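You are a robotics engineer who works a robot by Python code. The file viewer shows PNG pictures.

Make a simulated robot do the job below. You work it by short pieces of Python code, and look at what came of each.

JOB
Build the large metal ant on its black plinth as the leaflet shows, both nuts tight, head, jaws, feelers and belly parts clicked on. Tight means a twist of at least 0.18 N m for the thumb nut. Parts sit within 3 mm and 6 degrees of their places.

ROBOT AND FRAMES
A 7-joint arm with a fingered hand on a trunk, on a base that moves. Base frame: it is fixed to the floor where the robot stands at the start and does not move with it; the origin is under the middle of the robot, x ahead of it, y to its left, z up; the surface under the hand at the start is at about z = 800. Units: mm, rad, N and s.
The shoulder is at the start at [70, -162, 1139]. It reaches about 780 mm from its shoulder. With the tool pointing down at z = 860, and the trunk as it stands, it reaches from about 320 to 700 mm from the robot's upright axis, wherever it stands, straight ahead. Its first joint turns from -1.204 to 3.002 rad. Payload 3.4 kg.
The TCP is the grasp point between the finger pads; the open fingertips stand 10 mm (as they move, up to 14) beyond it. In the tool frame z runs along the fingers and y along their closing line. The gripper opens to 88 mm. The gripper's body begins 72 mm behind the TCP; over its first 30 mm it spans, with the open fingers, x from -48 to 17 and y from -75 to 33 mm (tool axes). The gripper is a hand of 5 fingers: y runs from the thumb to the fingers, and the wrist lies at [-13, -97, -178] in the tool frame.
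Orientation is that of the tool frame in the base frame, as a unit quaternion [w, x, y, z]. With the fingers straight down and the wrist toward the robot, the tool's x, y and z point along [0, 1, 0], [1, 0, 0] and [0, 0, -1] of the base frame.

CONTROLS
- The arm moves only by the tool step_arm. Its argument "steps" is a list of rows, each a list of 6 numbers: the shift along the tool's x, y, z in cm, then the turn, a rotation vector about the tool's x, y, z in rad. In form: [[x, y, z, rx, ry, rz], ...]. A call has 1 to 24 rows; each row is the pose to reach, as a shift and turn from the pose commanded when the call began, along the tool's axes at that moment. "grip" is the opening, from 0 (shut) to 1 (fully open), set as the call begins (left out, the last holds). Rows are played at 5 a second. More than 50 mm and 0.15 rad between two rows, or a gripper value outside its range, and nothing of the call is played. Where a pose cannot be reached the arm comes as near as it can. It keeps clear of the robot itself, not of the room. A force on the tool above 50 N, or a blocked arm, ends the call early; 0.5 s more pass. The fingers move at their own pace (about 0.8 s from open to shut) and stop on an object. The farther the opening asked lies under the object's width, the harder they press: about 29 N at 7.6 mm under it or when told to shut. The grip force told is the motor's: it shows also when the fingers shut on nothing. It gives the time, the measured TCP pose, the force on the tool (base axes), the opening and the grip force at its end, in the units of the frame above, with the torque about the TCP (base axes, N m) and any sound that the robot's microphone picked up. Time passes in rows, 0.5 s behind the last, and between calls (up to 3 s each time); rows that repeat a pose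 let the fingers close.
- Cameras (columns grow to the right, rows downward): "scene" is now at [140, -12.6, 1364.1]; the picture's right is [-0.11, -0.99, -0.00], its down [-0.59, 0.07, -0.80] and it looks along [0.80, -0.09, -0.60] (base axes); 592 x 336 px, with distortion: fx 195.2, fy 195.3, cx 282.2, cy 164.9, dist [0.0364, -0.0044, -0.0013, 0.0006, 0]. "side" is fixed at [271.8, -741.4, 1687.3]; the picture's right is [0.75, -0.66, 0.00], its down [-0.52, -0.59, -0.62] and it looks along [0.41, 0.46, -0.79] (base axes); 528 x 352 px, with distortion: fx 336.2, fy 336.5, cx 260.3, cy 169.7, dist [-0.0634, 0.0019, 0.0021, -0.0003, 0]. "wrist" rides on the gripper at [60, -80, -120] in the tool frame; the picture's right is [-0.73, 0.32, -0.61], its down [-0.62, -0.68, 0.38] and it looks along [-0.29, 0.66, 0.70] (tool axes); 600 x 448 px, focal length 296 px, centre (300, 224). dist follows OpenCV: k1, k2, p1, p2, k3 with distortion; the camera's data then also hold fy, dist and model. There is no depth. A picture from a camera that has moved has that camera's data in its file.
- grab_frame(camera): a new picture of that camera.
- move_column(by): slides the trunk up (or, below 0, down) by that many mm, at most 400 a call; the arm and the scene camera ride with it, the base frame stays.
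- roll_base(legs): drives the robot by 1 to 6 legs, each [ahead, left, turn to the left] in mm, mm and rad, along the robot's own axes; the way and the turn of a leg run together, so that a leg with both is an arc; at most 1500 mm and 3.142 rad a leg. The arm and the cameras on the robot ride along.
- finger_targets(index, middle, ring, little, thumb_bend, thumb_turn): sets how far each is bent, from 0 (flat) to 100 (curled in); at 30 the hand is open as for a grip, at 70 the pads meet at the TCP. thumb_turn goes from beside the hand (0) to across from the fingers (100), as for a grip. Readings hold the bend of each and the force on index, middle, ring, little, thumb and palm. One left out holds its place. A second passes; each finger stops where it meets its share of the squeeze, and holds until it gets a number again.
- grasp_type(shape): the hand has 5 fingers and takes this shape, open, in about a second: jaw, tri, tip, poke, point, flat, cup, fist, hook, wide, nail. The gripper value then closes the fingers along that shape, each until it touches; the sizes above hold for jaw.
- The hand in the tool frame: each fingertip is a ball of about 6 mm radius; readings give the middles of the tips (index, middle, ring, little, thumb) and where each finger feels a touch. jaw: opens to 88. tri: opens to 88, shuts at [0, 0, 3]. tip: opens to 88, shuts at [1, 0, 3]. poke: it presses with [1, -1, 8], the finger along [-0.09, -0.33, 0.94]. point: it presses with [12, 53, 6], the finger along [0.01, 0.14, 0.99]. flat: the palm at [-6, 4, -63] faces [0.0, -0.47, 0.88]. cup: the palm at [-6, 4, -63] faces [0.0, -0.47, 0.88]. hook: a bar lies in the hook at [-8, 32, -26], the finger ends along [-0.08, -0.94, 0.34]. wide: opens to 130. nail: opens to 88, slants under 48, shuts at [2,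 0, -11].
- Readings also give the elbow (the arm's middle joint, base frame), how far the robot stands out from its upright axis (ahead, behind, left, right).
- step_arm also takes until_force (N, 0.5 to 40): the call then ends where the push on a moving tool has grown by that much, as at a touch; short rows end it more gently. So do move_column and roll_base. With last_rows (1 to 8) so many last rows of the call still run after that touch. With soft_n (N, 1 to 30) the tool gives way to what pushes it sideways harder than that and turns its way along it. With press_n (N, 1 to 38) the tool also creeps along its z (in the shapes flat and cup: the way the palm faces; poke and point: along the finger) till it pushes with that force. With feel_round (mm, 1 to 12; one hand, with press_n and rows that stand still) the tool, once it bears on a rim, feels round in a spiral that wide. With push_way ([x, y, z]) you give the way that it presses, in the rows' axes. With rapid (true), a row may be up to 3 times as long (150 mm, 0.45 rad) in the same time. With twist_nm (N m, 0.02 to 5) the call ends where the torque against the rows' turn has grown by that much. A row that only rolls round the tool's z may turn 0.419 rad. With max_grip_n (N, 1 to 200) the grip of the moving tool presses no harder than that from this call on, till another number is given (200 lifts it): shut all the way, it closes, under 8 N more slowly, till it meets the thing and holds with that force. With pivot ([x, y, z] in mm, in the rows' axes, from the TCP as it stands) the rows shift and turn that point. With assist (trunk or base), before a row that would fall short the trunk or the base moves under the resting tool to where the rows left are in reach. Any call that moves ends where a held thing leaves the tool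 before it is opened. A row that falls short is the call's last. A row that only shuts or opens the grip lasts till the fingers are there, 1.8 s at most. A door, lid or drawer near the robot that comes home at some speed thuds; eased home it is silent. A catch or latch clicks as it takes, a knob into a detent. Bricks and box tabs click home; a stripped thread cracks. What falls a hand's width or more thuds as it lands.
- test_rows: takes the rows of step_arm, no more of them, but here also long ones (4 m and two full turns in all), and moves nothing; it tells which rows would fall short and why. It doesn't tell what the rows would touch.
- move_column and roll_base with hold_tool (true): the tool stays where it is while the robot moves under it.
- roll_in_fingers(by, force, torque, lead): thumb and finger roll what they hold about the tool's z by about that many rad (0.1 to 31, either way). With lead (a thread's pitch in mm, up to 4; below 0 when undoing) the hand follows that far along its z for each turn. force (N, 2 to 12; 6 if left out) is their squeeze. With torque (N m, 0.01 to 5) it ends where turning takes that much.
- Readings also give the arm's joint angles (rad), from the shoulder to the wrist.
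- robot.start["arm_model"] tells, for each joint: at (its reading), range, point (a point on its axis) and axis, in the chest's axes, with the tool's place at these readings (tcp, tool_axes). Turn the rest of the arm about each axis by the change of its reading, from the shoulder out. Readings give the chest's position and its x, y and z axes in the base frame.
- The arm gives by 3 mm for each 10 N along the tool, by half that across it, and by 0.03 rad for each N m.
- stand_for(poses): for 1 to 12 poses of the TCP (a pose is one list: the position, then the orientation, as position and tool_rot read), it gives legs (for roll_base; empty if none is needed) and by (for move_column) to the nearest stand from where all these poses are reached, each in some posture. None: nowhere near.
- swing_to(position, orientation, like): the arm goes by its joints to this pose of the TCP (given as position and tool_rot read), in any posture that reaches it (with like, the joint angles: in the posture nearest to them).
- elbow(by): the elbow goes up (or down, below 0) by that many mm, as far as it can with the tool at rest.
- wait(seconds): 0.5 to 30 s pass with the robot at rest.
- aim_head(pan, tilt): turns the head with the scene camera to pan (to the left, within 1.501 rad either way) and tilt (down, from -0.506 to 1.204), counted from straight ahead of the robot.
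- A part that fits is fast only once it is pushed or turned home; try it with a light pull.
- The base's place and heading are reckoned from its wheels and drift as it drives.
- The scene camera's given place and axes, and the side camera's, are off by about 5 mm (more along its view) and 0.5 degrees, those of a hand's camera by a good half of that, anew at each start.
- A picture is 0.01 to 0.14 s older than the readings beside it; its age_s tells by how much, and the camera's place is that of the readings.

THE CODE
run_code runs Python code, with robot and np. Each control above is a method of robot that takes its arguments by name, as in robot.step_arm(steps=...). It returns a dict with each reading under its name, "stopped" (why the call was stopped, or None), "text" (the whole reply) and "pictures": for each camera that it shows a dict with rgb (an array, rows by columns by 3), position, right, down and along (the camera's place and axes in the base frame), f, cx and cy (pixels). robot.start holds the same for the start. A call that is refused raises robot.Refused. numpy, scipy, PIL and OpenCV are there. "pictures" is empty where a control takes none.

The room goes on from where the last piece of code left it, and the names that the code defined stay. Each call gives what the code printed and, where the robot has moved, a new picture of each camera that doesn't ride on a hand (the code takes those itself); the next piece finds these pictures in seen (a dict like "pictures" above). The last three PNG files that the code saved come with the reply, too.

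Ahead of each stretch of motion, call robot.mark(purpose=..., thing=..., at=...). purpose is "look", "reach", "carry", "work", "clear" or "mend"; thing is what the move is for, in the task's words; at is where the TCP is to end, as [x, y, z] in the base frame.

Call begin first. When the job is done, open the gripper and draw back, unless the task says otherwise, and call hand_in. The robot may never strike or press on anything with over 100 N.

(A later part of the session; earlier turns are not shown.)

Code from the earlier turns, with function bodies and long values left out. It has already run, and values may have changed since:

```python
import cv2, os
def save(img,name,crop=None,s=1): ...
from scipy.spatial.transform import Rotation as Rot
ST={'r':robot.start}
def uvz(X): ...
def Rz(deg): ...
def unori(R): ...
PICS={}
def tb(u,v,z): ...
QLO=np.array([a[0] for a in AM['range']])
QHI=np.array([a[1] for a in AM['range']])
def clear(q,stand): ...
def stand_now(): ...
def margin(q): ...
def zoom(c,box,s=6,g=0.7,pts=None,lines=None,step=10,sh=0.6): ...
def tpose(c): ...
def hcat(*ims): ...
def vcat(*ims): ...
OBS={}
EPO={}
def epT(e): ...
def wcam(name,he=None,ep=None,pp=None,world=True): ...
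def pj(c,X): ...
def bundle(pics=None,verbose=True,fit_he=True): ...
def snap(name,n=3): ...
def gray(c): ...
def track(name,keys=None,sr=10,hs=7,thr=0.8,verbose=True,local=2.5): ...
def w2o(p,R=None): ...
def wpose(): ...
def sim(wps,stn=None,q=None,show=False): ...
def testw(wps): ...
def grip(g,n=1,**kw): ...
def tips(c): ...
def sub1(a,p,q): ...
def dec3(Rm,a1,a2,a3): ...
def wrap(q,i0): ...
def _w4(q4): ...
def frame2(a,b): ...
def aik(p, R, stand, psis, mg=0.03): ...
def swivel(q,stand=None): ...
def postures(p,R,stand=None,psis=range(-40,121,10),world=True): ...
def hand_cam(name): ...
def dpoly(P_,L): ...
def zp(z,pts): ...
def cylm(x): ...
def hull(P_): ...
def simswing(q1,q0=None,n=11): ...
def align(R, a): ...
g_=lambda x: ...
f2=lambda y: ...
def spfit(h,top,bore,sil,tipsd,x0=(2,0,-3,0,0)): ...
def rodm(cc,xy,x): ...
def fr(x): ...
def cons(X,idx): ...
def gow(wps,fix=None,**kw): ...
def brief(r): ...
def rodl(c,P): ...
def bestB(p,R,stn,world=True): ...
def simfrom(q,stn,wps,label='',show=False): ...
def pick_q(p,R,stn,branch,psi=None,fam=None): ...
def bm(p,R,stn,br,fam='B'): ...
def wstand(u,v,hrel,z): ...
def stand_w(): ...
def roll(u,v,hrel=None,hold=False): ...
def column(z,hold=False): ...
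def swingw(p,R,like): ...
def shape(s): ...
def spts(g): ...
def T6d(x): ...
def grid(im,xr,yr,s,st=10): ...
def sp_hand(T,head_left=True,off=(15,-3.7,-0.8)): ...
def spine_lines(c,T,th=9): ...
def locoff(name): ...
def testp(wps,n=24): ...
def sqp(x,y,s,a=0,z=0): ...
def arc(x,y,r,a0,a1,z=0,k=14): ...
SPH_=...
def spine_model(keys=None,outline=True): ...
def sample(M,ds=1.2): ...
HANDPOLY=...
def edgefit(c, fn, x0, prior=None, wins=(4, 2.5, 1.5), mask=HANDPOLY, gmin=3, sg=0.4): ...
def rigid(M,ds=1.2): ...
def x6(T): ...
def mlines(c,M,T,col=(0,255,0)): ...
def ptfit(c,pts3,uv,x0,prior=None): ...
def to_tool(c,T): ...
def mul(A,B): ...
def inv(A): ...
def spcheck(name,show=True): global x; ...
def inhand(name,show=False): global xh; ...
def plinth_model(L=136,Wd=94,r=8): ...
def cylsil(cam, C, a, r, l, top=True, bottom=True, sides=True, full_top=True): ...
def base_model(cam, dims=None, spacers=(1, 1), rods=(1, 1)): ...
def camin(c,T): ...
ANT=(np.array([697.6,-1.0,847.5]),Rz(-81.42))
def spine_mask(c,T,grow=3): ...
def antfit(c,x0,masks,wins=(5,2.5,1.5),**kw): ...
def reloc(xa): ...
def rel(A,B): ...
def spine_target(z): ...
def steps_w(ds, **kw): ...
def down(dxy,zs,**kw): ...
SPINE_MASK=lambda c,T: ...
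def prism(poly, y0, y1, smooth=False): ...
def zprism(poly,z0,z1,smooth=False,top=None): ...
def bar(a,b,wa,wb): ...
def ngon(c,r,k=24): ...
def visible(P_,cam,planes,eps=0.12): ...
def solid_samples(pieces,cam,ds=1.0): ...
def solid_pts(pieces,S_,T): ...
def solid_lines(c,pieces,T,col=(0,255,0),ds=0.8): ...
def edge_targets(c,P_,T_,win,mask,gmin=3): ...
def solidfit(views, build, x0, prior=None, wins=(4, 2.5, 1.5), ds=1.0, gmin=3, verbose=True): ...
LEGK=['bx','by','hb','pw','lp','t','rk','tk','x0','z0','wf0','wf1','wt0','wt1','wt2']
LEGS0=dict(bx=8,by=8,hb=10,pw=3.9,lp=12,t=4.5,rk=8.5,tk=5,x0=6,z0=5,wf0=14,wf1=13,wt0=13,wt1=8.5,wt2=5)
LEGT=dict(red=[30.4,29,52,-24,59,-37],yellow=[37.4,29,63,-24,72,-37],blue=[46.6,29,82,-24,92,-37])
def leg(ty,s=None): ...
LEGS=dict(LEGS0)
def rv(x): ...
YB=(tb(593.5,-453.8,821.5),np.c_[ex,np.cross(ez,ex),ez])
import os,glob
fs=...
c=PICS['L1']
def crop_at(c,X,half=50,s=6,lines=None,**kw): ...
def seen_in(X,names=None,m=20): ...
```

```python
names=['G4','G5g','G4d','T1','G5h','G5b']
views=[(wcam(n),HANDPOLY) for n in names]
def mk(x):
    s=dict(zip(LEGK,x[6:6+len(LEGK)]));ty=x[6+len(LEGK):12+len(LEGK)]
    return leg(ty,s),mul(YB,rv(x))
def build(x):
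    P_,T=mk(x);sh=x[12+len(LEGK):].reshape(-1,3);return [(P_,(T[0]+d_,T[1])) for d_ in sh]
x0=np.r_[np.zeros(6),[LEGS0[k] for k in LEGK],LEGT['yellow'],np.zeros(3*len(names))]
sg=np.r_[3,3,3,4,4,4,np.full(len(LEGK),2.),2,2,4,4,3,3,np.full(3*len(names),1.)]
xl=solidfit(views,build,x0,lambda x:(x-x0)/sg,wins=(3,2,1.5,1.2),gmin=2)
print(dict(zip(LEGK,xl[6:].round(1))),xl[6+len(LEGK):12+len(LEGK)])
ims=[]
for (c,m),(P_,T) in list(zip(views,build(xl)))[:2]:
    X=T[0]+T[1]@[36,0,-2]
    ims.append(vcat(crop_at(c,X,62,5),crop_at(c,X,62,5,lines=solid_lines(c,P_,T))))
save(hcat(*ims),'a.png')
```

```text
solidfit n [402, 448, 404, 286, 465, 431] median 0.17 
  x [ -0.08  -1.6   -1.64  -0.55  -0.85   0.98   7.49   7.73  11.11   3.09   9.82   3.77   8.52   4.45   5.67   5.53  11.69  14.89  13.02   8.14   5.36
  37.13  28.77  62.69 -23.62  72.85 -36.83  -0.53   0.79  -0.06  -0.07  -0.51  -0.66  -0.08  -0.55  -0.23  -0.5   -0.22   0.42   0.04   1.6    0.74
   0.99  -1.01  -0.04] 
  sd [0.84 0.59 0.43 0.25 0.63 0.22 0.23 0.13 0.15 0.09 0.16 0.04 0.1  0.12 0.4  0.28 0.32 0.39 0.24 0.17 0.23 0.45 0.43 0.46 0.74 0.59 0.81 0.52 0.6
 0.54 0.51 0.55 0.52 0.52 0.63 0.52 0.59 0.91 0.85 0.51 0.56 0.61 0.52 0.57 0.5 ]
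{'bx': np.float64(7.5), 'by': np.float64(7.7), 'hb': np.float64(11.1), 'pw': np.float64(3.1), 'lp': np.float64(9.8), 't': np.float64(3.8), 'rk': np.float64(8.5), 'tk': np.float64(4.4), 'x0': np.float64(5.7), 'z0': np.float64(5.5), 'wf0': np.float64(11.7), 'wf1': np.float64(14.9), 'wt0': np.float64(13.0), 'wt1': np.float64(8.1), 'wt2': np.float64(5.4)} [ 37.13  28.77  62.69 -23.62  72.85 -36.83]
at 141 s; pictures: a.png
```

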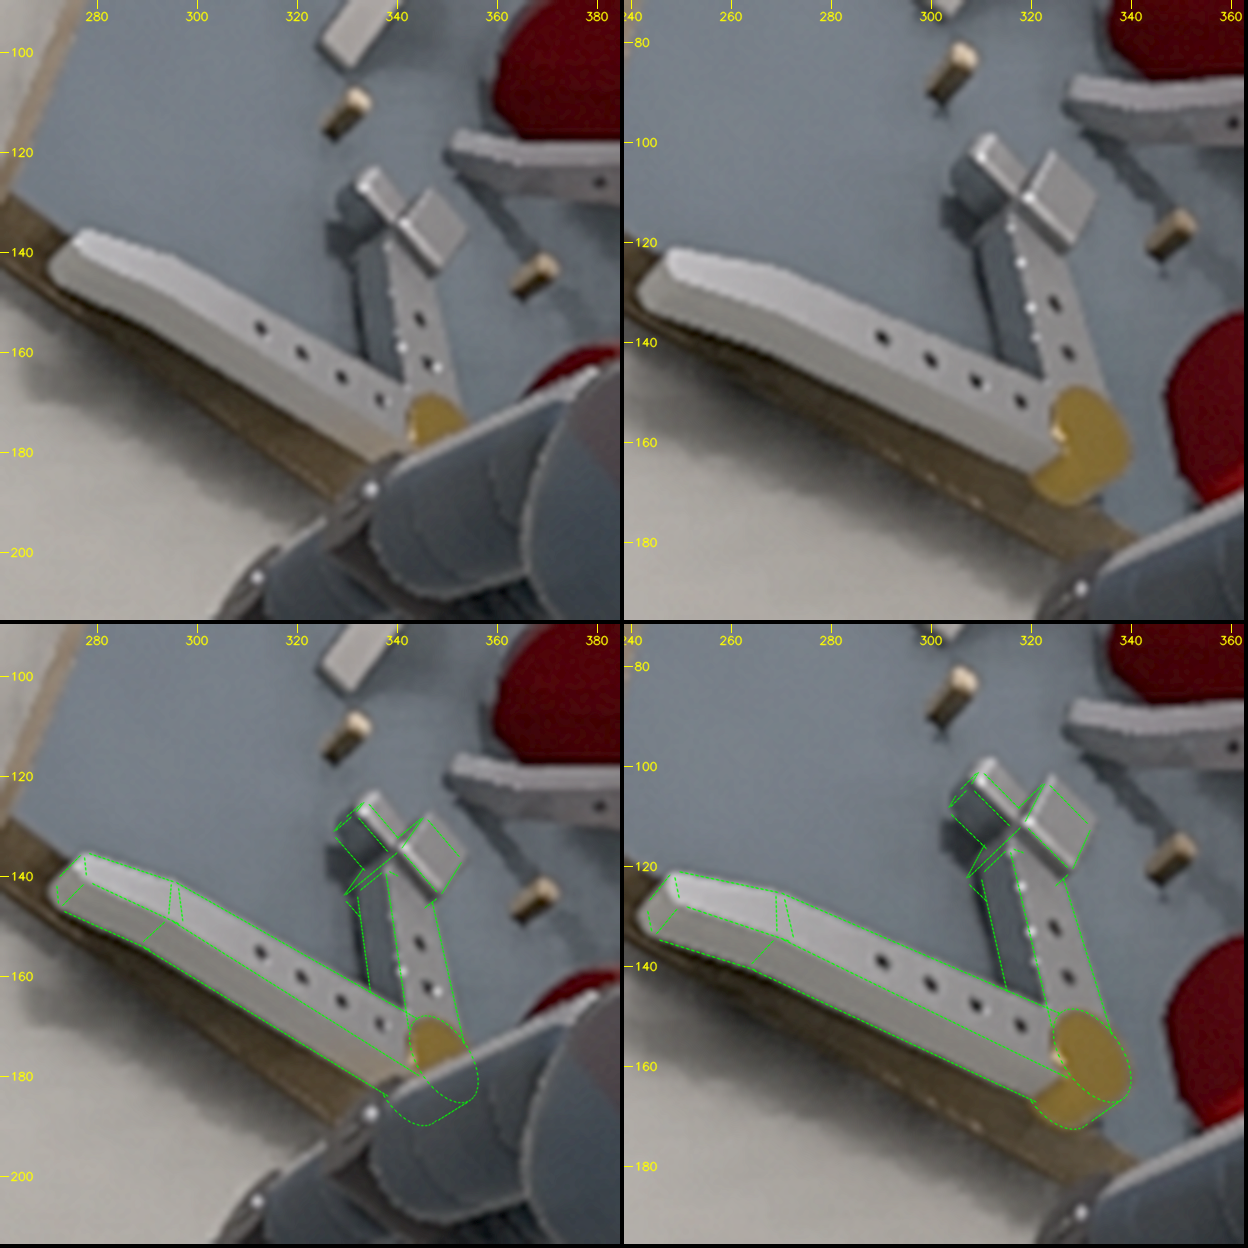

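```python
LEGS=dict(zip(LEGK,xl[6:6+len(LEGK)]));LEGS.update(pw=3.7,lp=11.8,bx=7.7,by=7.7,t=3.9)
LEGT['yellow']=list(xl[6+len(LEGK):12+len(LEGK)]);YB=mul(YB,rv(xl))
def legT(u,v,z,hd,tilt,roll=0): # hd: heading in table frame, tilt: foot raised
    return T6d(np.r_[tb(u,v,z),hd-10.7,-tilt,roll])
def show_leg(ty,T,names,half=45,s=4,nm='a.png',pieces=None):
    ims=[];P_=leg(ty) if pieces is None else pieces
    for n in names:
        c=wcam(n);X=T[0]+T[1]@[28,0,-2];hf=int(half*250/np.linalg.norm(X-c['position']));ss=300/hf/2
        uv=pj(c,X);uv=np.clip(uv,[hf,hf],[600-hf,448-hf]);b=(uv[0]-hf,uv[1]-hf,uv[0]+hf,uv[1]+hf)
        a=zoom(c,b,ss,step=20);a2=zoom(c,b,ss,step=20,lines=solid_lines(c,P_,T));cv2.putText(a,n,(200,290),0,.6,(255,255,255),1);ims.append(vcat(a,a2))
    save(hcat(*ims),nm)
RA=legT(775,-129,825,0,24);RB=legT(680,-405,825,180,24)
show_leg('red',RA,['T2','T7','T8','G5i'],half=60)
show_leg('red',RB,['G2a','G4','G5h','G5b'],half=60,nm='b.png')
```

```text
at 141 s; pictures: a.png, b.png
```

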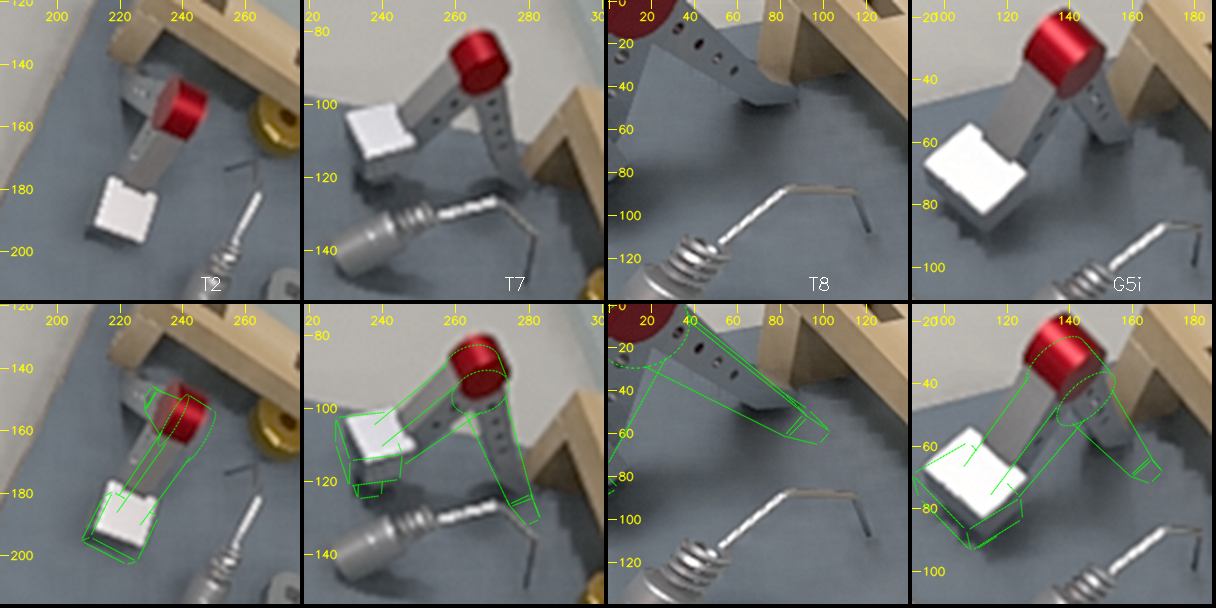

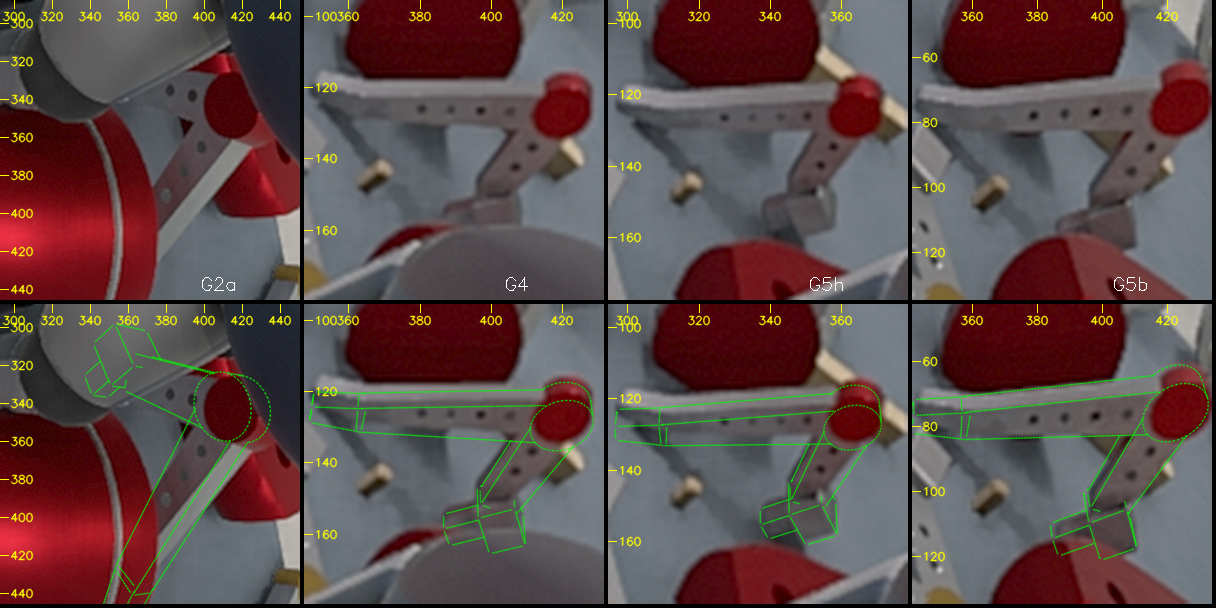

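```python
def fitlegs(ty,items,free_shape=True,wins=(6,4,2.5,1.5),shsd=0.8,psd=(6,6,2,10,5,3),fs=()):
    # items: list of (T0,[names])
    views=[(wcam(n),HANDPOLY) for T,ns in items for n in ns];own=[i for i,(T,ns) in enumerate(items) for n in ns];ni=len(items);nv=len(views);nf=len(fs)
    def build(x):
        s=dict(LEGS);s.update(dict(zip(fs,x[6*ni+6:6*ni+6+nf])));P_=leg(x[6*ni:6*ni+6],s);sh=x[6*ni+6+nf:].reshape(-1,3)
        Ts=[T6d(x[6*i:6*i+6]) for i in range(ni)];return [(P_,(Ts[o][0]+d_,Ts[o][1])) for o,d_ in zip(own,sh)]
    x0=np.r_[np.ravel([x6(T) for T,ns in items]),LEGT[ty],[LEGS[k] for k in fs],np.zeros(3*nv)]
    sg=np.r_[np.tile(psd,ni),np.array([2,1,3,3,3,1.5])*(1 if free_shape else .02),np.full(nf,1.),np.full(3*nv,shsd)]
    x=solidfit(views,build,x0,lambda x:(x-x0)/sg,wins=wins,gmin=2,verbose=False)
    Ts=[T6d(x[6*i:6*i+6]) for i in range(ni)]
    for T in Ts: e=x6(T);print(uvz(T[0]).round(1),'hd %.1f tilt %.1f roll %.1f'%(e[3]+10.7,-e[4],e[5]),'knee',uvz(T[0]+T[1]@[x[6*ni],0,x[6*ni+1]]).round(1))
    print(x[6*ni:6*ni+6+nf].round(1),'shifts',np.abs(x[6*ni+6+nf:]).max().round(1))
    return Ts,list(x[6*ni:6*ni+6])
(RA,RB),ty=fitlegs('red',[(legT(777,-127,826,6,22),['T2','T7','G5i','T1','T4','T8']),(legT(680,-404,825,177,24),['G4','G5h','G5b','G4d','G5g'])],fs=('t','tk','rk','by','hb'))
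show_leg(ty,RA,['T2','T7','T8','G5i'],half=60)
show_leg(ty,RB,['G2a','G4','G5h','G5b'],half=60,nm='b.png')
```

```text
[ 780.4 -126.8  823.5] hd 8.1 tilt 23.4 roll -0.4 knee [ 794.3 -124.6  863.6]
[ 680.6 -401.2  824.1] hd 174.8 tilt 22.8 roll -2.3 knee [ 666.1 -401.1  864. ]
[ 28.8  31.1  48.3 -21.7  59.1 -35.3   3.9   4.5   8.3   7.7  11.6] shifts 1.3
at 141 s; pictures: a.png, b.png
```

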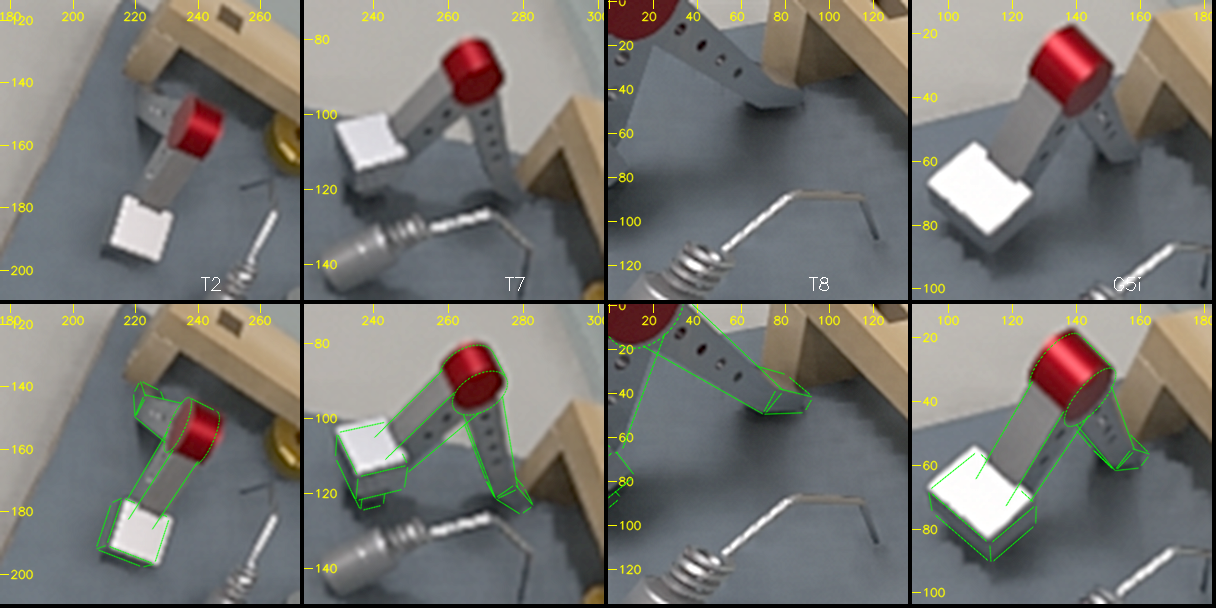

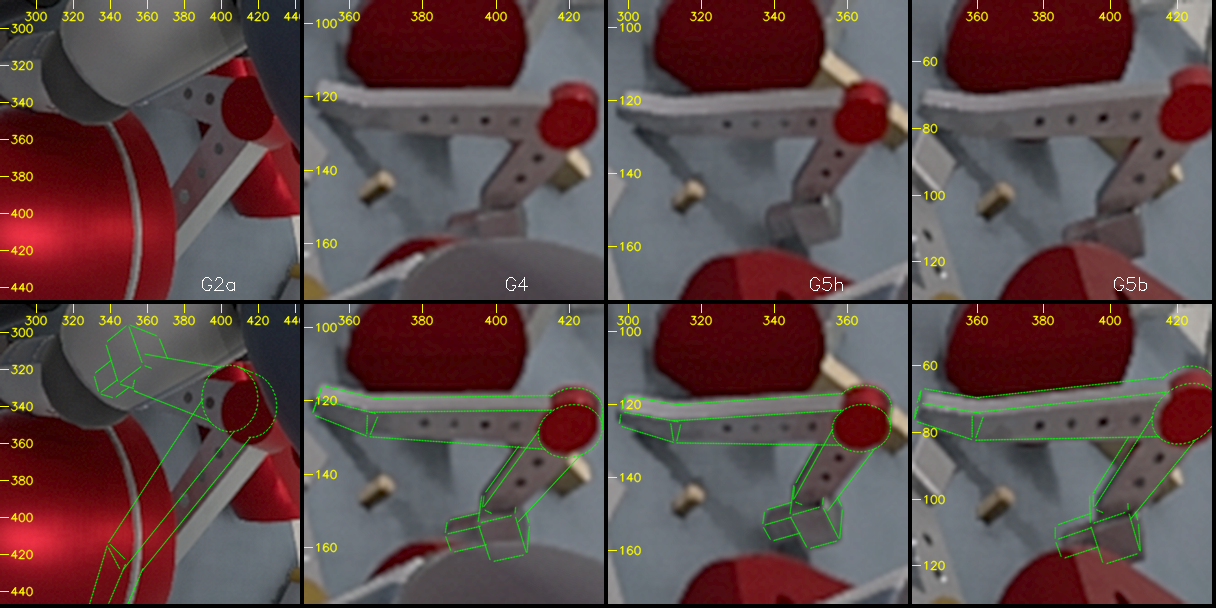

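```python
LEGS.update(tk=5.5,t=4.3,by=8,bx=8,hb=11.5)
LEGT['red']=[29.5,29.5,50,-22.5,59,-36]
(RA,RB),ty=fitlegs('red',[(RA,['T2','T7','G5i','T1','T4','T8']),(legT(681,-407,824,181,23),['G2a','G2b','G4','G5h','G5b'])],fs=('t','tk','rk','by','hb'),wins=(4,3,2,1.5))
show_leg(ty,RA,['T2','T7','T8','G5i'],half=60)
show_leg(ty,RB,['G2a','G4','G5h','G5b'],half=60,nm='b.png')
```

```text
[ 779.6 -127.   824.9] hd 8.5 tilt 23.4 roll 0.0 knee [ 793.4 -125.   864.1]
[ 678.4 -404.6  824.3] hd 183.9 tilt 23.9 roll -5.3 knee [ 665.  -408.3  863.4]
[ 28.4  30.3  47.5 -21.5  59.3 -36.1   4.    4.4   8.2   7.6  11.7] shifts 1.9
at 141 s; pictures: a.png, b.png
```

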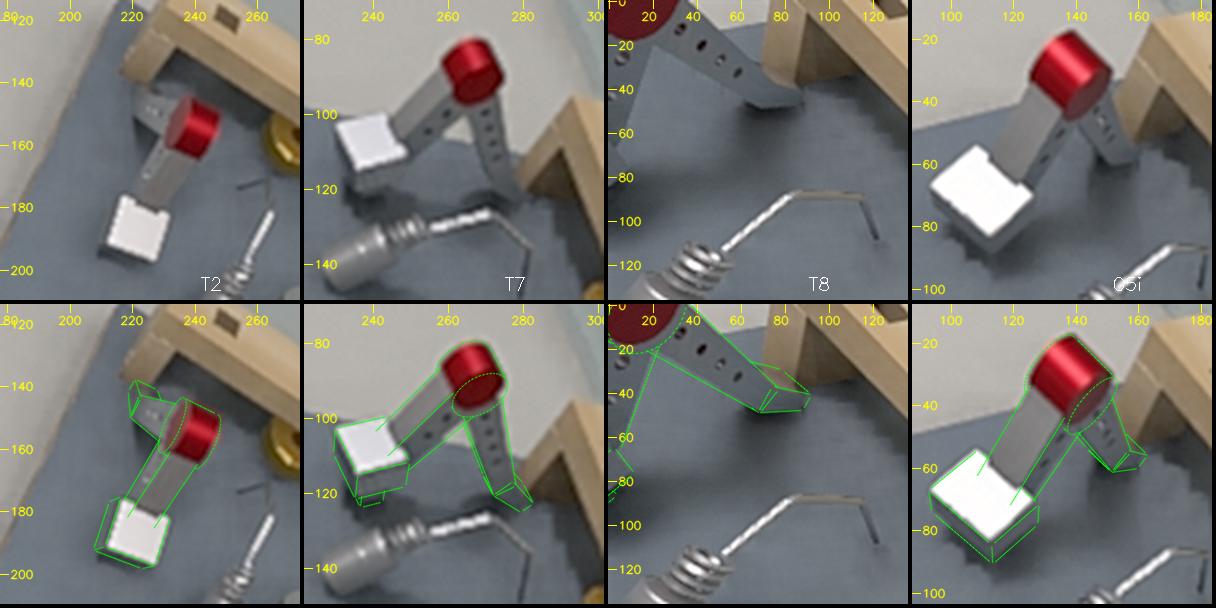

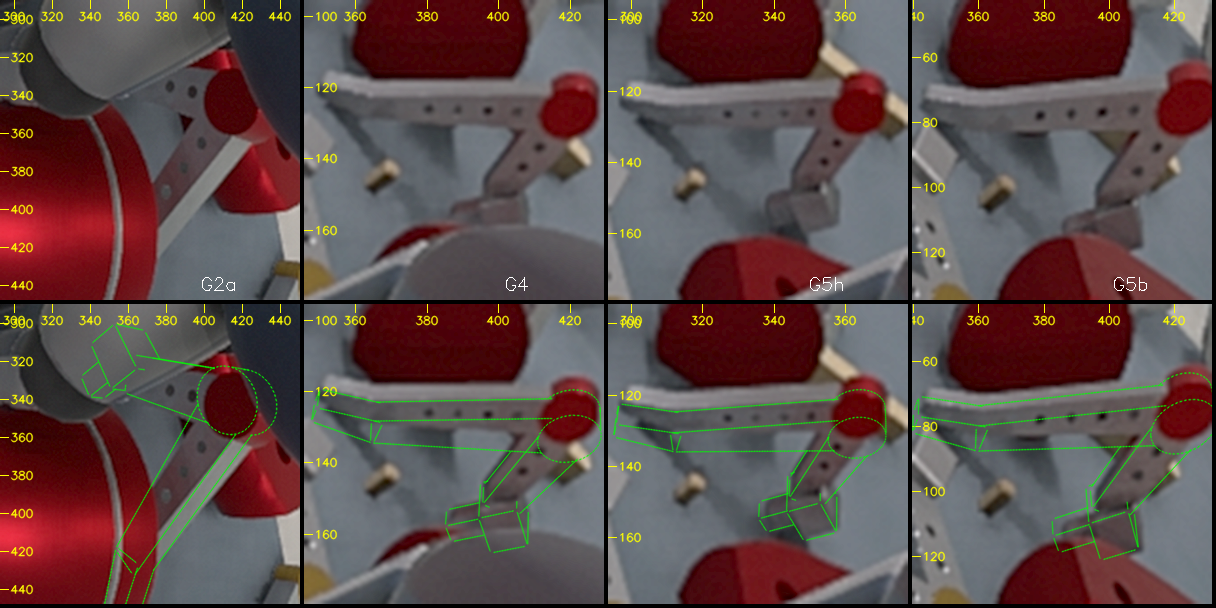

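```python
LEGS.update(tk=4.7,t=4.0,rk=8.3,by=7.7,bx=7.7,hb=11.6);LEGT['red']=[28.8,30.0,48,-21.8,59.3,-36.3]
RB=legT(679,-406,824.5,181,23.5)
BA=legT(690,-208,825,-97,16);BB=legT(585,-300,825,-95,16);YA=legT(845,-415,825,-75,20)
show_leg('blue',BA,['T1','T6','T7','G5i'],half=75)
show_leg('yellow',YA,['T6','G2a','T7','T8'],half=70,nm='b.png')
show_leg('blue',BB,['T1','G4','G5h','T7'],half=75,nm='c.png')
```

```text
at 141 s; pictures: a.png, b.png, c.png
```

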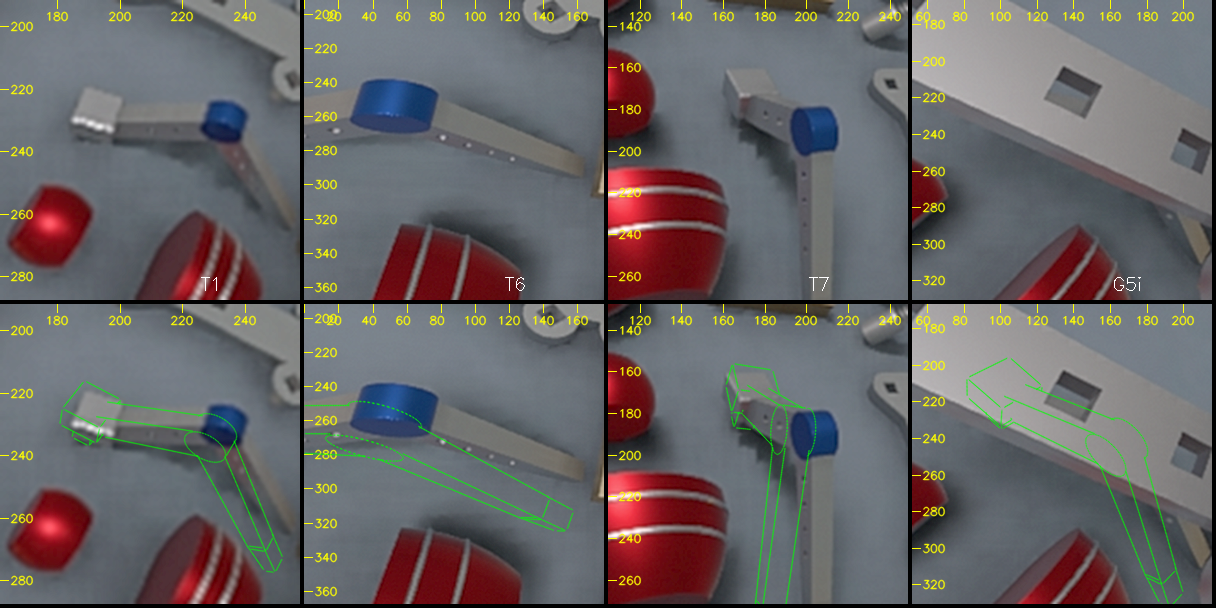

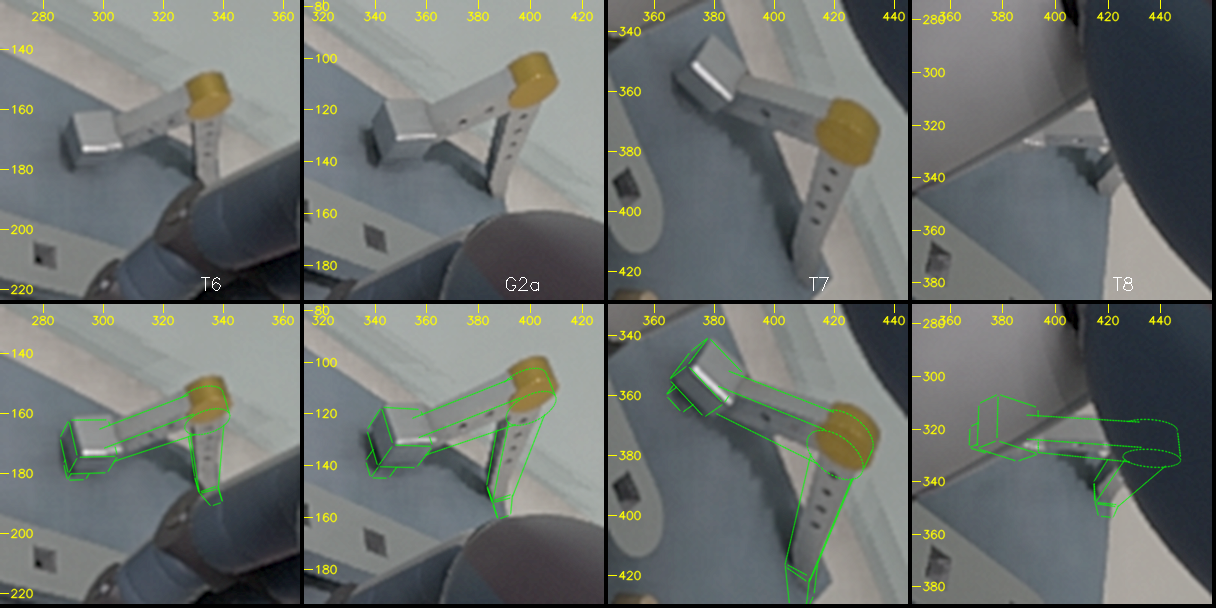

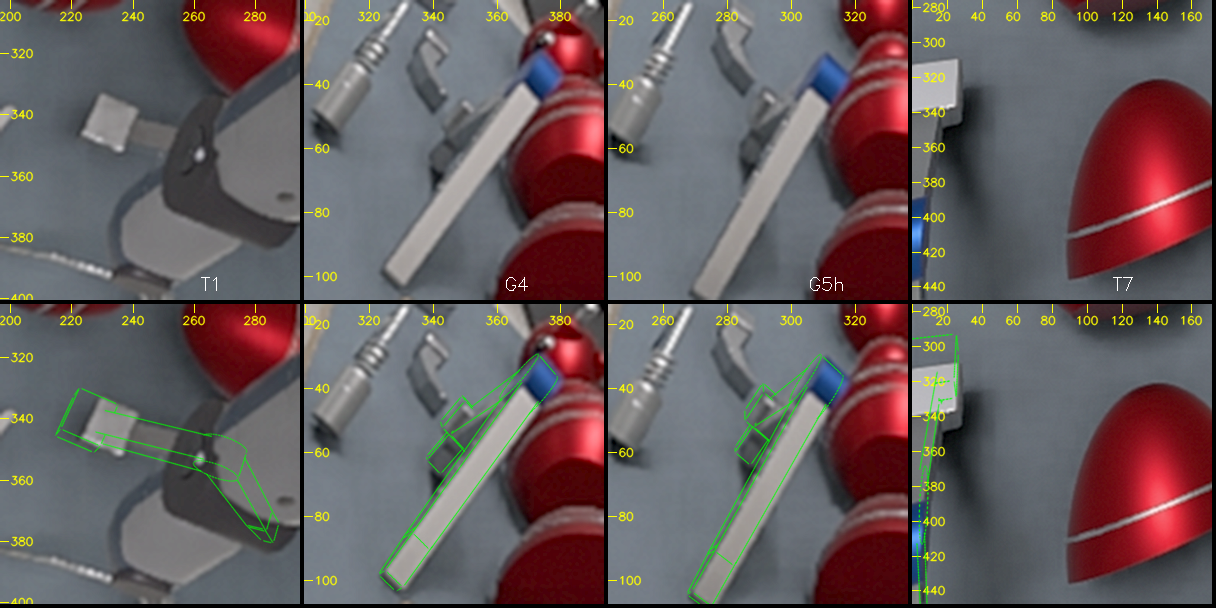

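```python
(BA,BB),ty=fitlegs('blue',[(legT(693,-210,825,-87,16),['T1','T6','T7']),(legT(586,-306,825,-95,16),['T1','G4','G5h'])],wins=(6,4,3,2,1.5));LEGT['blue']=ty
(YA,),ty=fitlegs('yellow',[(legT(847,-414,825,-73,20),['T6','G2a','T7'])],free_shape=False,wins=(4,3,2,1.5))
show_leg('blue',BA,['T1','T6','T7','G5i'],half=75)
show_leg('yellow',YA,['T6','G2a','T7','T8'],half=70,nm='b.png')
show_leg('blue',BB,['T1','G4','G5h','T7'],half=75,nm='c.png')
```

```text
[ 689.4 -212.2  823.7] hd -85.2 tilt 18.0 roll 0.7 knee [ 692.  -246.9  866.8]
[ 588.2 -310.3  824.9] hd -99.8 tilt 17.7 roll 3.7 knee [ 580.3 -344.5  867.7]
[ 46.4  30.2  79.4 -26.5  87.4 -37. ] shifts 2.6
[ 846.4 -415.7  826. ] hd -68.7 tilt 19.2 roll -1.2 knee [ 856.3 -439.3  865.4]
[ 37.1  28.8  62.7 -23.6  72.8 -36.8] shifts 1.2
at 141 s; pictures: a.png, b.png, c.png
```

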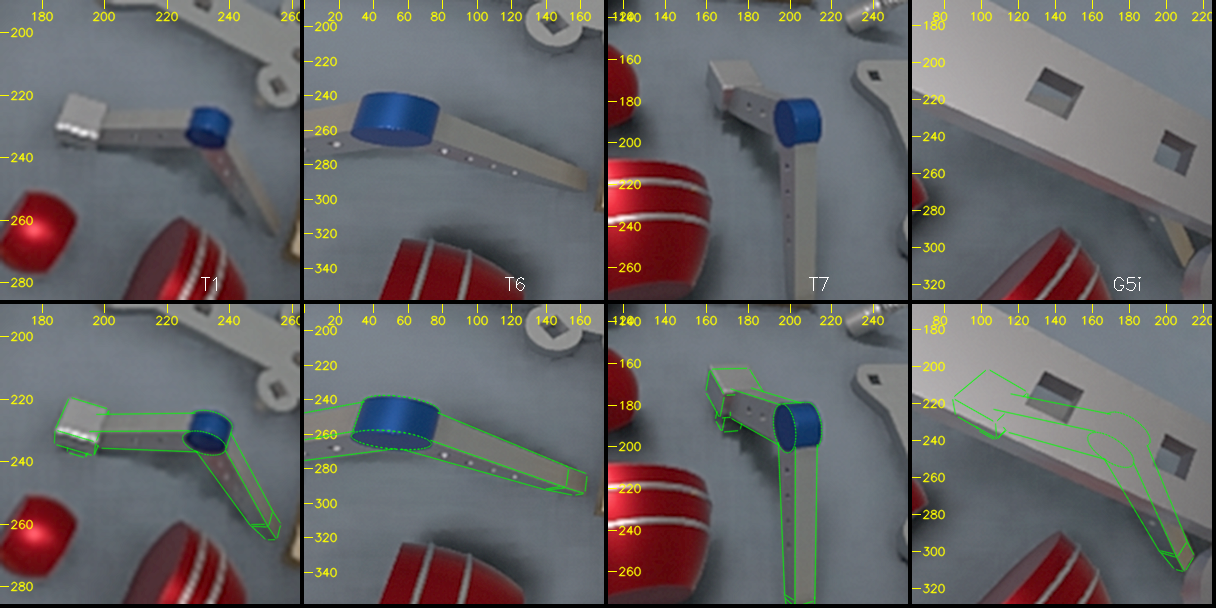

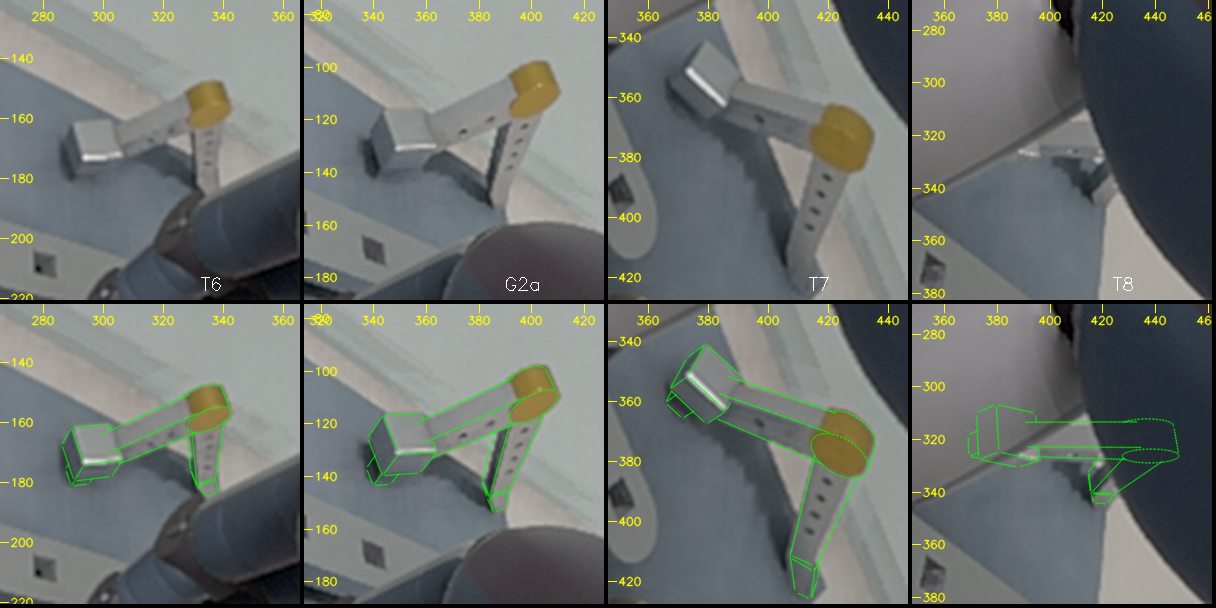

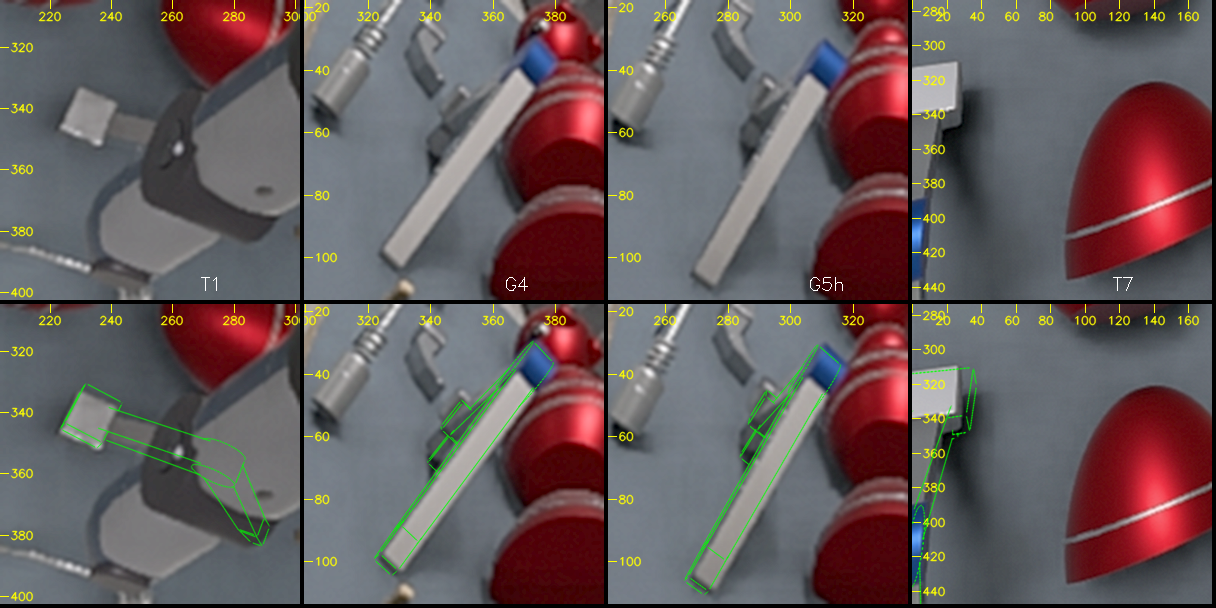

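```python
src=r'''
def Ry(d): return Rot.from_euler('y',d,degrees=True).as_matrix()
def Rx(d): return Rot.from_euler('x',d,degrees=True).as_matrix()
def legG(ty,cfg,phi,dz=0.):
    # tool pose in the leg frame; phi>0: hand leans to the hip side; tips' middles dz under the knee's centre
    Rm=np.diag([-1.,1,-1]) if cfg=='R' else np.diag([1.,-1,-1]);Rm=Ry(-phi)@Rm
    return np.array([LEGT[ty][0],0,LEGT[ty][1]])+Rm[:,2]*(dz-3),Rm
HOLE_A=dict(fl=48,fr=-48,ml=90,mr=-90,hl=132,hr=-132)
SPI=(np.array([-.55,-.46,0]),Rz(.77))
def holeT(k): return mul(mul(ANT,SPI),(np.r_[SPH_[k],0.],Rz(HOLE_A[k])))
def feas(T,stn,branch,psis=range(0,111,10),cmin=25):
    p,R=w2o(*T);o=[(ps,margin(q),clear(q,stn),q) for ps,q in aik(p,R,stn,psis) if q[5]*branch>0]
    return [a for a in o if a[2]>=cmin and a[1]>0.08]
def fstr(o):
    if not o: return '     --     '
    b=max(o,key=lambda a:a[1]);return '%3d..%3d %.2f'%(min(a[0] for a in o),max(a[0] for a in o),b[1])
def best_stand(T,branch,vs,hs=(64,),zs=(1130,1180,1230),u=22):
    out=[]
    for v in vs:
        for h in hs:
            for z in zs:
                o=feas(T,wstand(u,v,h,z),branch)
                if o: out.append((round(min(max(a[1] for a in o),.35)+.02*len({a[0] for a in o}),2),v,h,z,fstr(o)))
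    return sorted(out)[::-1]
'''
open('lib23.py','w').write(src);exec(src)
import time;t0=time.time()
s0=stand_now();print(stand_w())
for k,ty in (('fr','red'),('fl','red'),('ml','yellow'),('mr','yellow'),('hl','blue'),('hr','blue')):
    for cfg in 'RL':
        for br in (1,-1):
            row=[fstr(feas(mul(holeT(k),legG(ty,cfg,ph)),s0,br)) for ph in (-40,-20,0,20,40)]
            if any('.' in r_ for r_ in row): print(k,cfg,'P' if br>0 else 'N','yaw %4.0f'%unori(mul(holeT(k),legG(ty,cfg,0))[1])[0],' | '.join(row))
print(time.time()-t0)
```

```text
[  21.88  -58.65   64.44 1231.  ]
fr R P yaw  -39      --      |      --      |  60.. 70 0.18 |      --      |      --     
fr R N yaw  -39      --      |      --      |  60.. 70 0.18 |      --      |      --     
fr L P yaw  141  30..100 0.27 |  30.. 50 0.09 |      --      |      --      |      --     
fr L N yaw  141  70..100 0.19 |      --      |      --      |      --      |      --     
fl R P yaw   57      --      |      --      |  40.. 80 0.41 |  80.. 90 0.20 |      --     
fl R N yaw   57      --      |      --      |  60.. 80 0.41 |  50.. 90 0.88 |  50.. 60 0.77
ml R P yaw   99      --      |      --      |      --      |      --      |  40.. 70 0.69
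ml R N yaw   99      --      |      --      |      --      |      --      |  70.. 70 0.12
ml L P yaw  -81      --      |      --      |      --      |  40.. 50 0.18 |      --     
ml L N yaw  -81      --      |      --      |      --      |  40.. 50 0.18 |      --     
mr L P yaw   99      --      |  20.. 80 0.95 |  50.. 90 0.56 |      --      |      --     
mr L N yaw   99      --      |  30.. 80 0.84 |  60.. 90 0.46 |      --      |      --     
hl L P yaw  -39      --      |      --      |  40.. 60 0.34 |  50.. 70 0.46 |      --     
hl L N yaw  -39      --      |      --      |  40.. 60 0.34 |  50.. 70 0.46 |      --     
hr L P yaw   57      --      |      --      |  60.. 60 0.15 |  50.. 80 0.67 |  30.. 50 0.40
hr L N yaw   57      --      |      --      |  60.. 70 0.97 |  60.. 80 0.73 |  30.. 30 0.13
2.1908316612243652
at 141 s; pictures: none, as the robot has not moved
```

```python
print(ST['r']['text']); print(QLO,QHI)
for k,ty in (('fr','red'),('fl','red'),('ml','yellow'),('mr','yellow'),('hl','blue'),('hr','blue')):
    for cfg in 'RL':
        for ph in (-25,0,25,45):
          T=mul(holeT(k),legG(ty,cfg,ph));s=''
          for br in (1,-1):
            b=best_stand(T,br,(-160,-60,40,140,240),zs=(1180,1230,1280))
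            if b: s+=('  P' if br>0 else '  N')+' n%d '%len(b)+str(b[0][1:])
          if s: print(k,cfg,'yaw %4.0f'%unori(mul(holeT(k),legG(ty,cfg,0))[1])[0],'phi',ph,s)
```

```text
time_s: 140.7
position: [703.6, -0.6, 889.7]
tool_rot: [0.042, 0.744, 0.665, -0.046]
force: [-0.1, 0.1, -0.1]
mean force: [-0.78, 0.18, -0.05]
ft_torque: [-0.01, 0.02, 0.01]
gripper_width: 66.5
finger_force: 0.0
shape: tri
bend: [41.0, 40.0, 96.0, 97.0, 39.0, 99.0]
finger forces: [0.0, 0.0, 0.0, 0.1, 0.1, 0.0]
fingertips: [[6.5, 38.0, 2.9], [-7.9, 37.6, 2.9], [-21.5, -5.4, -47.4], [-30.0, -7.0, -52.1], [0.5, -38.9, 3.3]]
joint angles: [1.422, 1.216, -1.962, 1.428, -2.311, 1.068, -1.541]
elbow: [483.8, -171.9, 1203.8]
joints allow a turn about the tool's z of: [1.222, -0.698]
trunk travel left (down, up): [-717.0, 223.0]
robot x, y, heading: [10.1, -61.8, 0.926]
stands out: [509.0, 261.0, 261.0, 571.0]
chest position: [14.8, -64.8, 1231.0]
chest axes: [[0.603, 0.7978, -0.0005], [-0.7977, 0.603, 0.0025], [0.0023, -0.0011, 1.0]]
head pan, tilt: [-1.0, 0.749]
[-1.15 -0.4  -2.57  0.03 -2.86 -1.41 -3.  ] [2.97 2.57 2.57 2.51 2.86 1.41 3.  ]
fr R yaw  -39 phi 0   P n15 (40, 64, 1230, '  0.. 60 0.42')  N n15 (40, 64, 1230, '  0.. 60 0.42')
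fr R yaw  -39 phi 25   P n9 (240, 64, 1230, '  0.. 60 0.58')  N n9 (240, 64, 1230, '  0.. 60 0.58')
fr R yaw  -39 phi 45   P n4 (240, 64, 1180, '  0.. 30 0.32')  N n4 (240, 64, 1180, '  0.. 30 0.32')
fr L yaw  141 phi -25   P n4 (-160, 64, 1180, ' 40.. 80 0.19')  N n4 (-160, 64, 1180, ' 70.. 80 0.15')
fl R yaw   57 phi 0   P n8 (140, 64, 1180, '  0.. 50 0.46')  N n8 (-60, 64, 1180, ' 50.. 80 0.57')
fl R yaw   57 phi 25   P n15 (240, 64, 1280, '  0.. 60 0.54')  N n15 (-60, 64, 1180, ' 20.. 80 0.90')
fl R yaw   57 phi 45   P n10 (140, 64, 1230, '  0.. 30 0.51')  N n14 (40, 64, 1180, '  0.. 40 0.80')
fl L yaw -123 phi 25   P n5 (240, 64, 1280, ' 20.. 60 0.30')  N n4 (240, 64, 1280, ' 20.. 60 0.16')
fl L yaw -123 phi 45   P n4 (240, 64, 1280, ' 20.. 50 0.28')  N n4 (240, 64, 1280, ' 20.. 50 0.20')
ml R yaw   99 phi 25   P n7 (140, 64, 1180, ' 10.. 50 0.48')  N n4 (140, 64, 1180, ' 10.. 20 0.23')
ml R yaw   99 phi 45   P n13 (-160, 64, 1180, ' 50..110 0.68')  N n7 (-160, 64, 1180, ' 50..110 0.68')
ml L yaw  -81 phi 0   P n6 (240, 64, 1280, ' 30.. 80 0.38')  N n6 (240, 64, 1280, ' 30.. 80 0.38')
ml L yaw  -81 phi 25   P n10 (140, 64, 1180, '  0.. 60 0.34')  N n10 (240, 64, 1280, ' 50.. 60 0.27')
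ml L yaw  -81 phi 45   P n3 (240, 64, 1180, '  0..  0 0.16')  N n3 (240, 64, 1180, '  0..  0 0.30')
mr R yaw  -81 phi 0   P n9 (240, 64, 1230, '  0.. 50 0.56')  N n9 (240, 64, 1230, '  0.. 50 0.39')
mr R yaw  -81 phi 25   P n4 (240, 64, 1180, '  0.. 30 0.34')  N n4 (240, 64, 1180, '  0.. 30 0.34')
mr L yaw   99 phi -25   P n14 (-160, 64, 1180, ' 10..110 0.84')  N n10 (-160, 64, 1180, ' 30..110 0.91')
mr L yaw   99 phi 0   P n14 (40, 64, 1180, '  0.. 70 0.52')  N n14 (-60, 64, 1180, ' 10.. 90 0.46')
hl L yaw  -39 phi -25   P n5 (240, 64, 1280, ' 40.. 70 0.31')  N n5 (240, 64, 1280, ' 40.. 70 0.31')
hl L yaw  -39 phi 0   P n11 (240, 64, 1230, '  0.. 70 0.63')  N n11 (240, 64, 1230, '  0.. 70 0.63')
hl L yaw  -39 phi 25   P n10 (-60, 64, 1280, ' 40.. 60 0.44')  N n12 (140, 64, 1230, ' 10.. 60 0.38')
hr R yaw -123 phi -25   P n3 (240, 64, 1180, '  0.. 30 0.36')  N n3 (240, 64, 1180, '  0.. 30 0.27')
hr R yaw -123 phi 0   P n3 (240, 64, 1180, '  0.. 30 0.38')  N n3 (240, 64, 1180, '  0.. 30 0.29')
hr L yaw   57 phi 0   P n14 (140, 64, 1230, '  0.. 50 0.76')  N n15 (-60, 64, 1180, '  0.. 70 0.47')
hr L yaw   57 phi 25   P n15 (40, 64, 1180, '  0.. 60 0.73')  N n15 (40, 64, 1180, '  0.. 60 0.34')
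hr L yaw   57 phi 45   P n1 (40, 64, 1230, ' 20.. 30 0.15')  N n1 (40, 64, 1230, ' 20.. 30 0.12')
at 141 s; pictures: none, as the robot has not moved
```

```python
for nm,T0,ty in (('RA',RA,'red'),('RB',RB,'red'),('YA',YA,'yellow'),('BA',BA,'blue'),('BB',BB,'blue')):
    for cfg in 'RL':
        for ph in (-45,-25,0,20):
          T=mul(T0,legG(ty,cfg,ph));s=''
          for br in (1,-1):
            b=best_stand(T,br,(-560,-460,-360,-260,-160,-60,40),zs=(1130,1180,1230))
            if b: s+=('  P' if br>0 else '  N')+' n%d '%len(b)+str(b[0][1:])+str(sorted({a[1] for a in b}))
          if s: print(nm,cfg,'yaw %4.0f'%unori(mul(T0,legG(ty,cfg,0))[1])[0],'phi',ph,s)
```

```text
RA R yaw   88 phi 0   P n2 (-260, 64, 1130, ' 50..110 0.29')[-260, -160]  N n2 (-260, 64, 1130, ' 60..110 0.29')[-260, -160]
RA R yaw   88 phi 20   P n12 (-60, 64, 1130, '  0..110 0.58')[-460, -360, -260, -160, -60]  N n12 (-60, 64, 1130, ' 30..110 0.44')[-460, -360, -260, -160, -60]
RA L yaw  -92 phi 0   P n9 (-60, 64, 1130, '  0.. 70 0.36')[-260, -160, -60, 40]  N n9 (-60, 64, 1130, '  0.. 70 0.36')[-260, -160, -60, 40]
RA L yaw  -92 phi 20   P n12 (-60, 64, 1130, '  0.. 70 0.46')[-260, -160, -60, 40]  N n7 (40, 64, 1130, '  0..100 0.37')[-260, -160, -60, 40]
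RB R yaw -100 phi -45   P n17 (40, 64, 1130, '  0..110 0.37')[-460, -360, -260, -160, -60, 40]  N n10 (40, 64, 1130, '  0..110 0.37')[-260, -160, -60, 40]
RB R yaw -100 phi -25   P n13 (-60, 64, 1180, '  0.. 70 0.71')[-460, -360, -260, -160, -60, 40]  N n13 (-60, 64, 1180, '  0.. 70 0.71')[-460, -360, -260, -160, -60, 40]
RB R yaw -100 phi 0   P n2 (-160, 64, 1130, '  0..  0 0.12')[-260, -160]  N n2 (-160, 64, 1130, '  0..  0 0.12')[-260, -160]
RB L yaw   80 phi -45   P n15 (-260, 64, 1230, '  0..110 0.48')[-560, -460, -360, -260, -160]  N n15 (-260, 64, 1130, '  0..110 0.38')[-560, -460, -360, -260, -160]
RB L yaw   80 phi -25   P n12 (-460, 64, 1180, '  0..110 0.71')[-560, -460, -360, -260]  N n12 (-460, 64, 1180, '  0..110 0.39')[-560, -460, -360, -260]
YA R yaw   10 phi 0   P n1 (-360, 64, 1130, '110..110 0.10')[-360]  N n2 (-460, 64, 1130, ' 50..110 0.24')[-460, -360]
YA R yaw   10 phi 20   P n5 (-360, 64, 1180, ' 30.. 90 0.33')[-460, -360, -260]  N n6 (-360, 64, 1180, ' 30..110 0.33')[-460, -360, -260]
BA R yaw   -6 phi -45   P n19 (-260, 64, 1180, '  0..110 0.73')[-560, -460, -360, -260, -160, -60, 40]  N n19 (-260, 64, 1180, '  0..110 0.69')[-560, -460, -360, -260, -160, -60, 40]
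BA R yaw   -6 phi -25   P n21 (40, 64, 1180, '  0..110 0.38')[-560, -460, -360, -260, -160, -60, 40]  N n21 (-60, 64, 1230, '  0..110 0.76')[-560, -460, -360, -260, -160, -60, 40]
BA R yaw   -6 phi 0   P n21 (-160, 64, 1180, ' 10..110 0.41')[-560, -460, -360, -260, -160, -60, 40]  N n21 (40, 64, 1130, '  0..110 0.48')[-560, -460, -360, -260, -160, -60, 40]
BA R yaw   -6 phi 20   P n15 (-60, 64, 1130, '  0.. 90 0.37')[-460, -360, -260, -160, -60, 40]  N n15 (40, 64, 1230, '  0..110 0.84')[-460, -360, -260, -160, -60, 40]
BB R yaw  -19 phi -45   P n17 (-260, 64, 1230, '  0..110 0.50')[-560, -460, -360, -260, -160, -60, 40]  N n20 (-360, 64, 1180, '  0..110 0.33')[-560, -460, -360, -260, -160, -60, 40]
BB R yaw  -19 phi -25   P n20 (-160, 64, 1180, '  0..110 0.39')[-560, -460, -360, -260, -160, -60, 40]  N n21 (-260, 64, 1230, ' 20..110 0.38')[-560, -460, -360, -260, -160, -60, 40]
BB R yaw  -19 phi 0   P n17 (-360, 64, 1180, '  0.. 40 0.37')[-560, -460, -360, -260, -160, -60, 40]  N n18 (-160, 64, 1230, '  0..110 0.51')[-560, -460, -360, -260, -160, -60, 40]
BB R yaw  -19 phi 20   P n11 (-160, 64, 1130, '  0.. 40 0.35')[-360, -260, -160, -60, 40]  N n14 (-60, 64, 1230, '  0..110 0.47')[-360, -260, -160, -60, 40]
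BB L yaw  161 phi -45   P n11 (-460, 64, 1180, '  0.. 80 0.36')[-560, -460, -360, -260]  N n9 (-460, 64, 1180, '  0.. 80 0.26')[-560, -460, -360]
BB L yaw  161 phi -25   P n12 (-360, 64, 1180, '  0.. 50 0.27')[-560, -460, -360, -260, -160]  N n10 (-460, 64, 1230, ' 50.. 60 0.20')[-560, -460, -360, -260]
BB L yaw  161 phi 0   P n5 (-260, 64, 1180, '  0.. 20 0.16')[-260, -160]  N n3 (-160, 64, 1230, ' 10.. 10 0.11')[-260, -160]
at 141 s; pictures: none, as the robot has not moved
```

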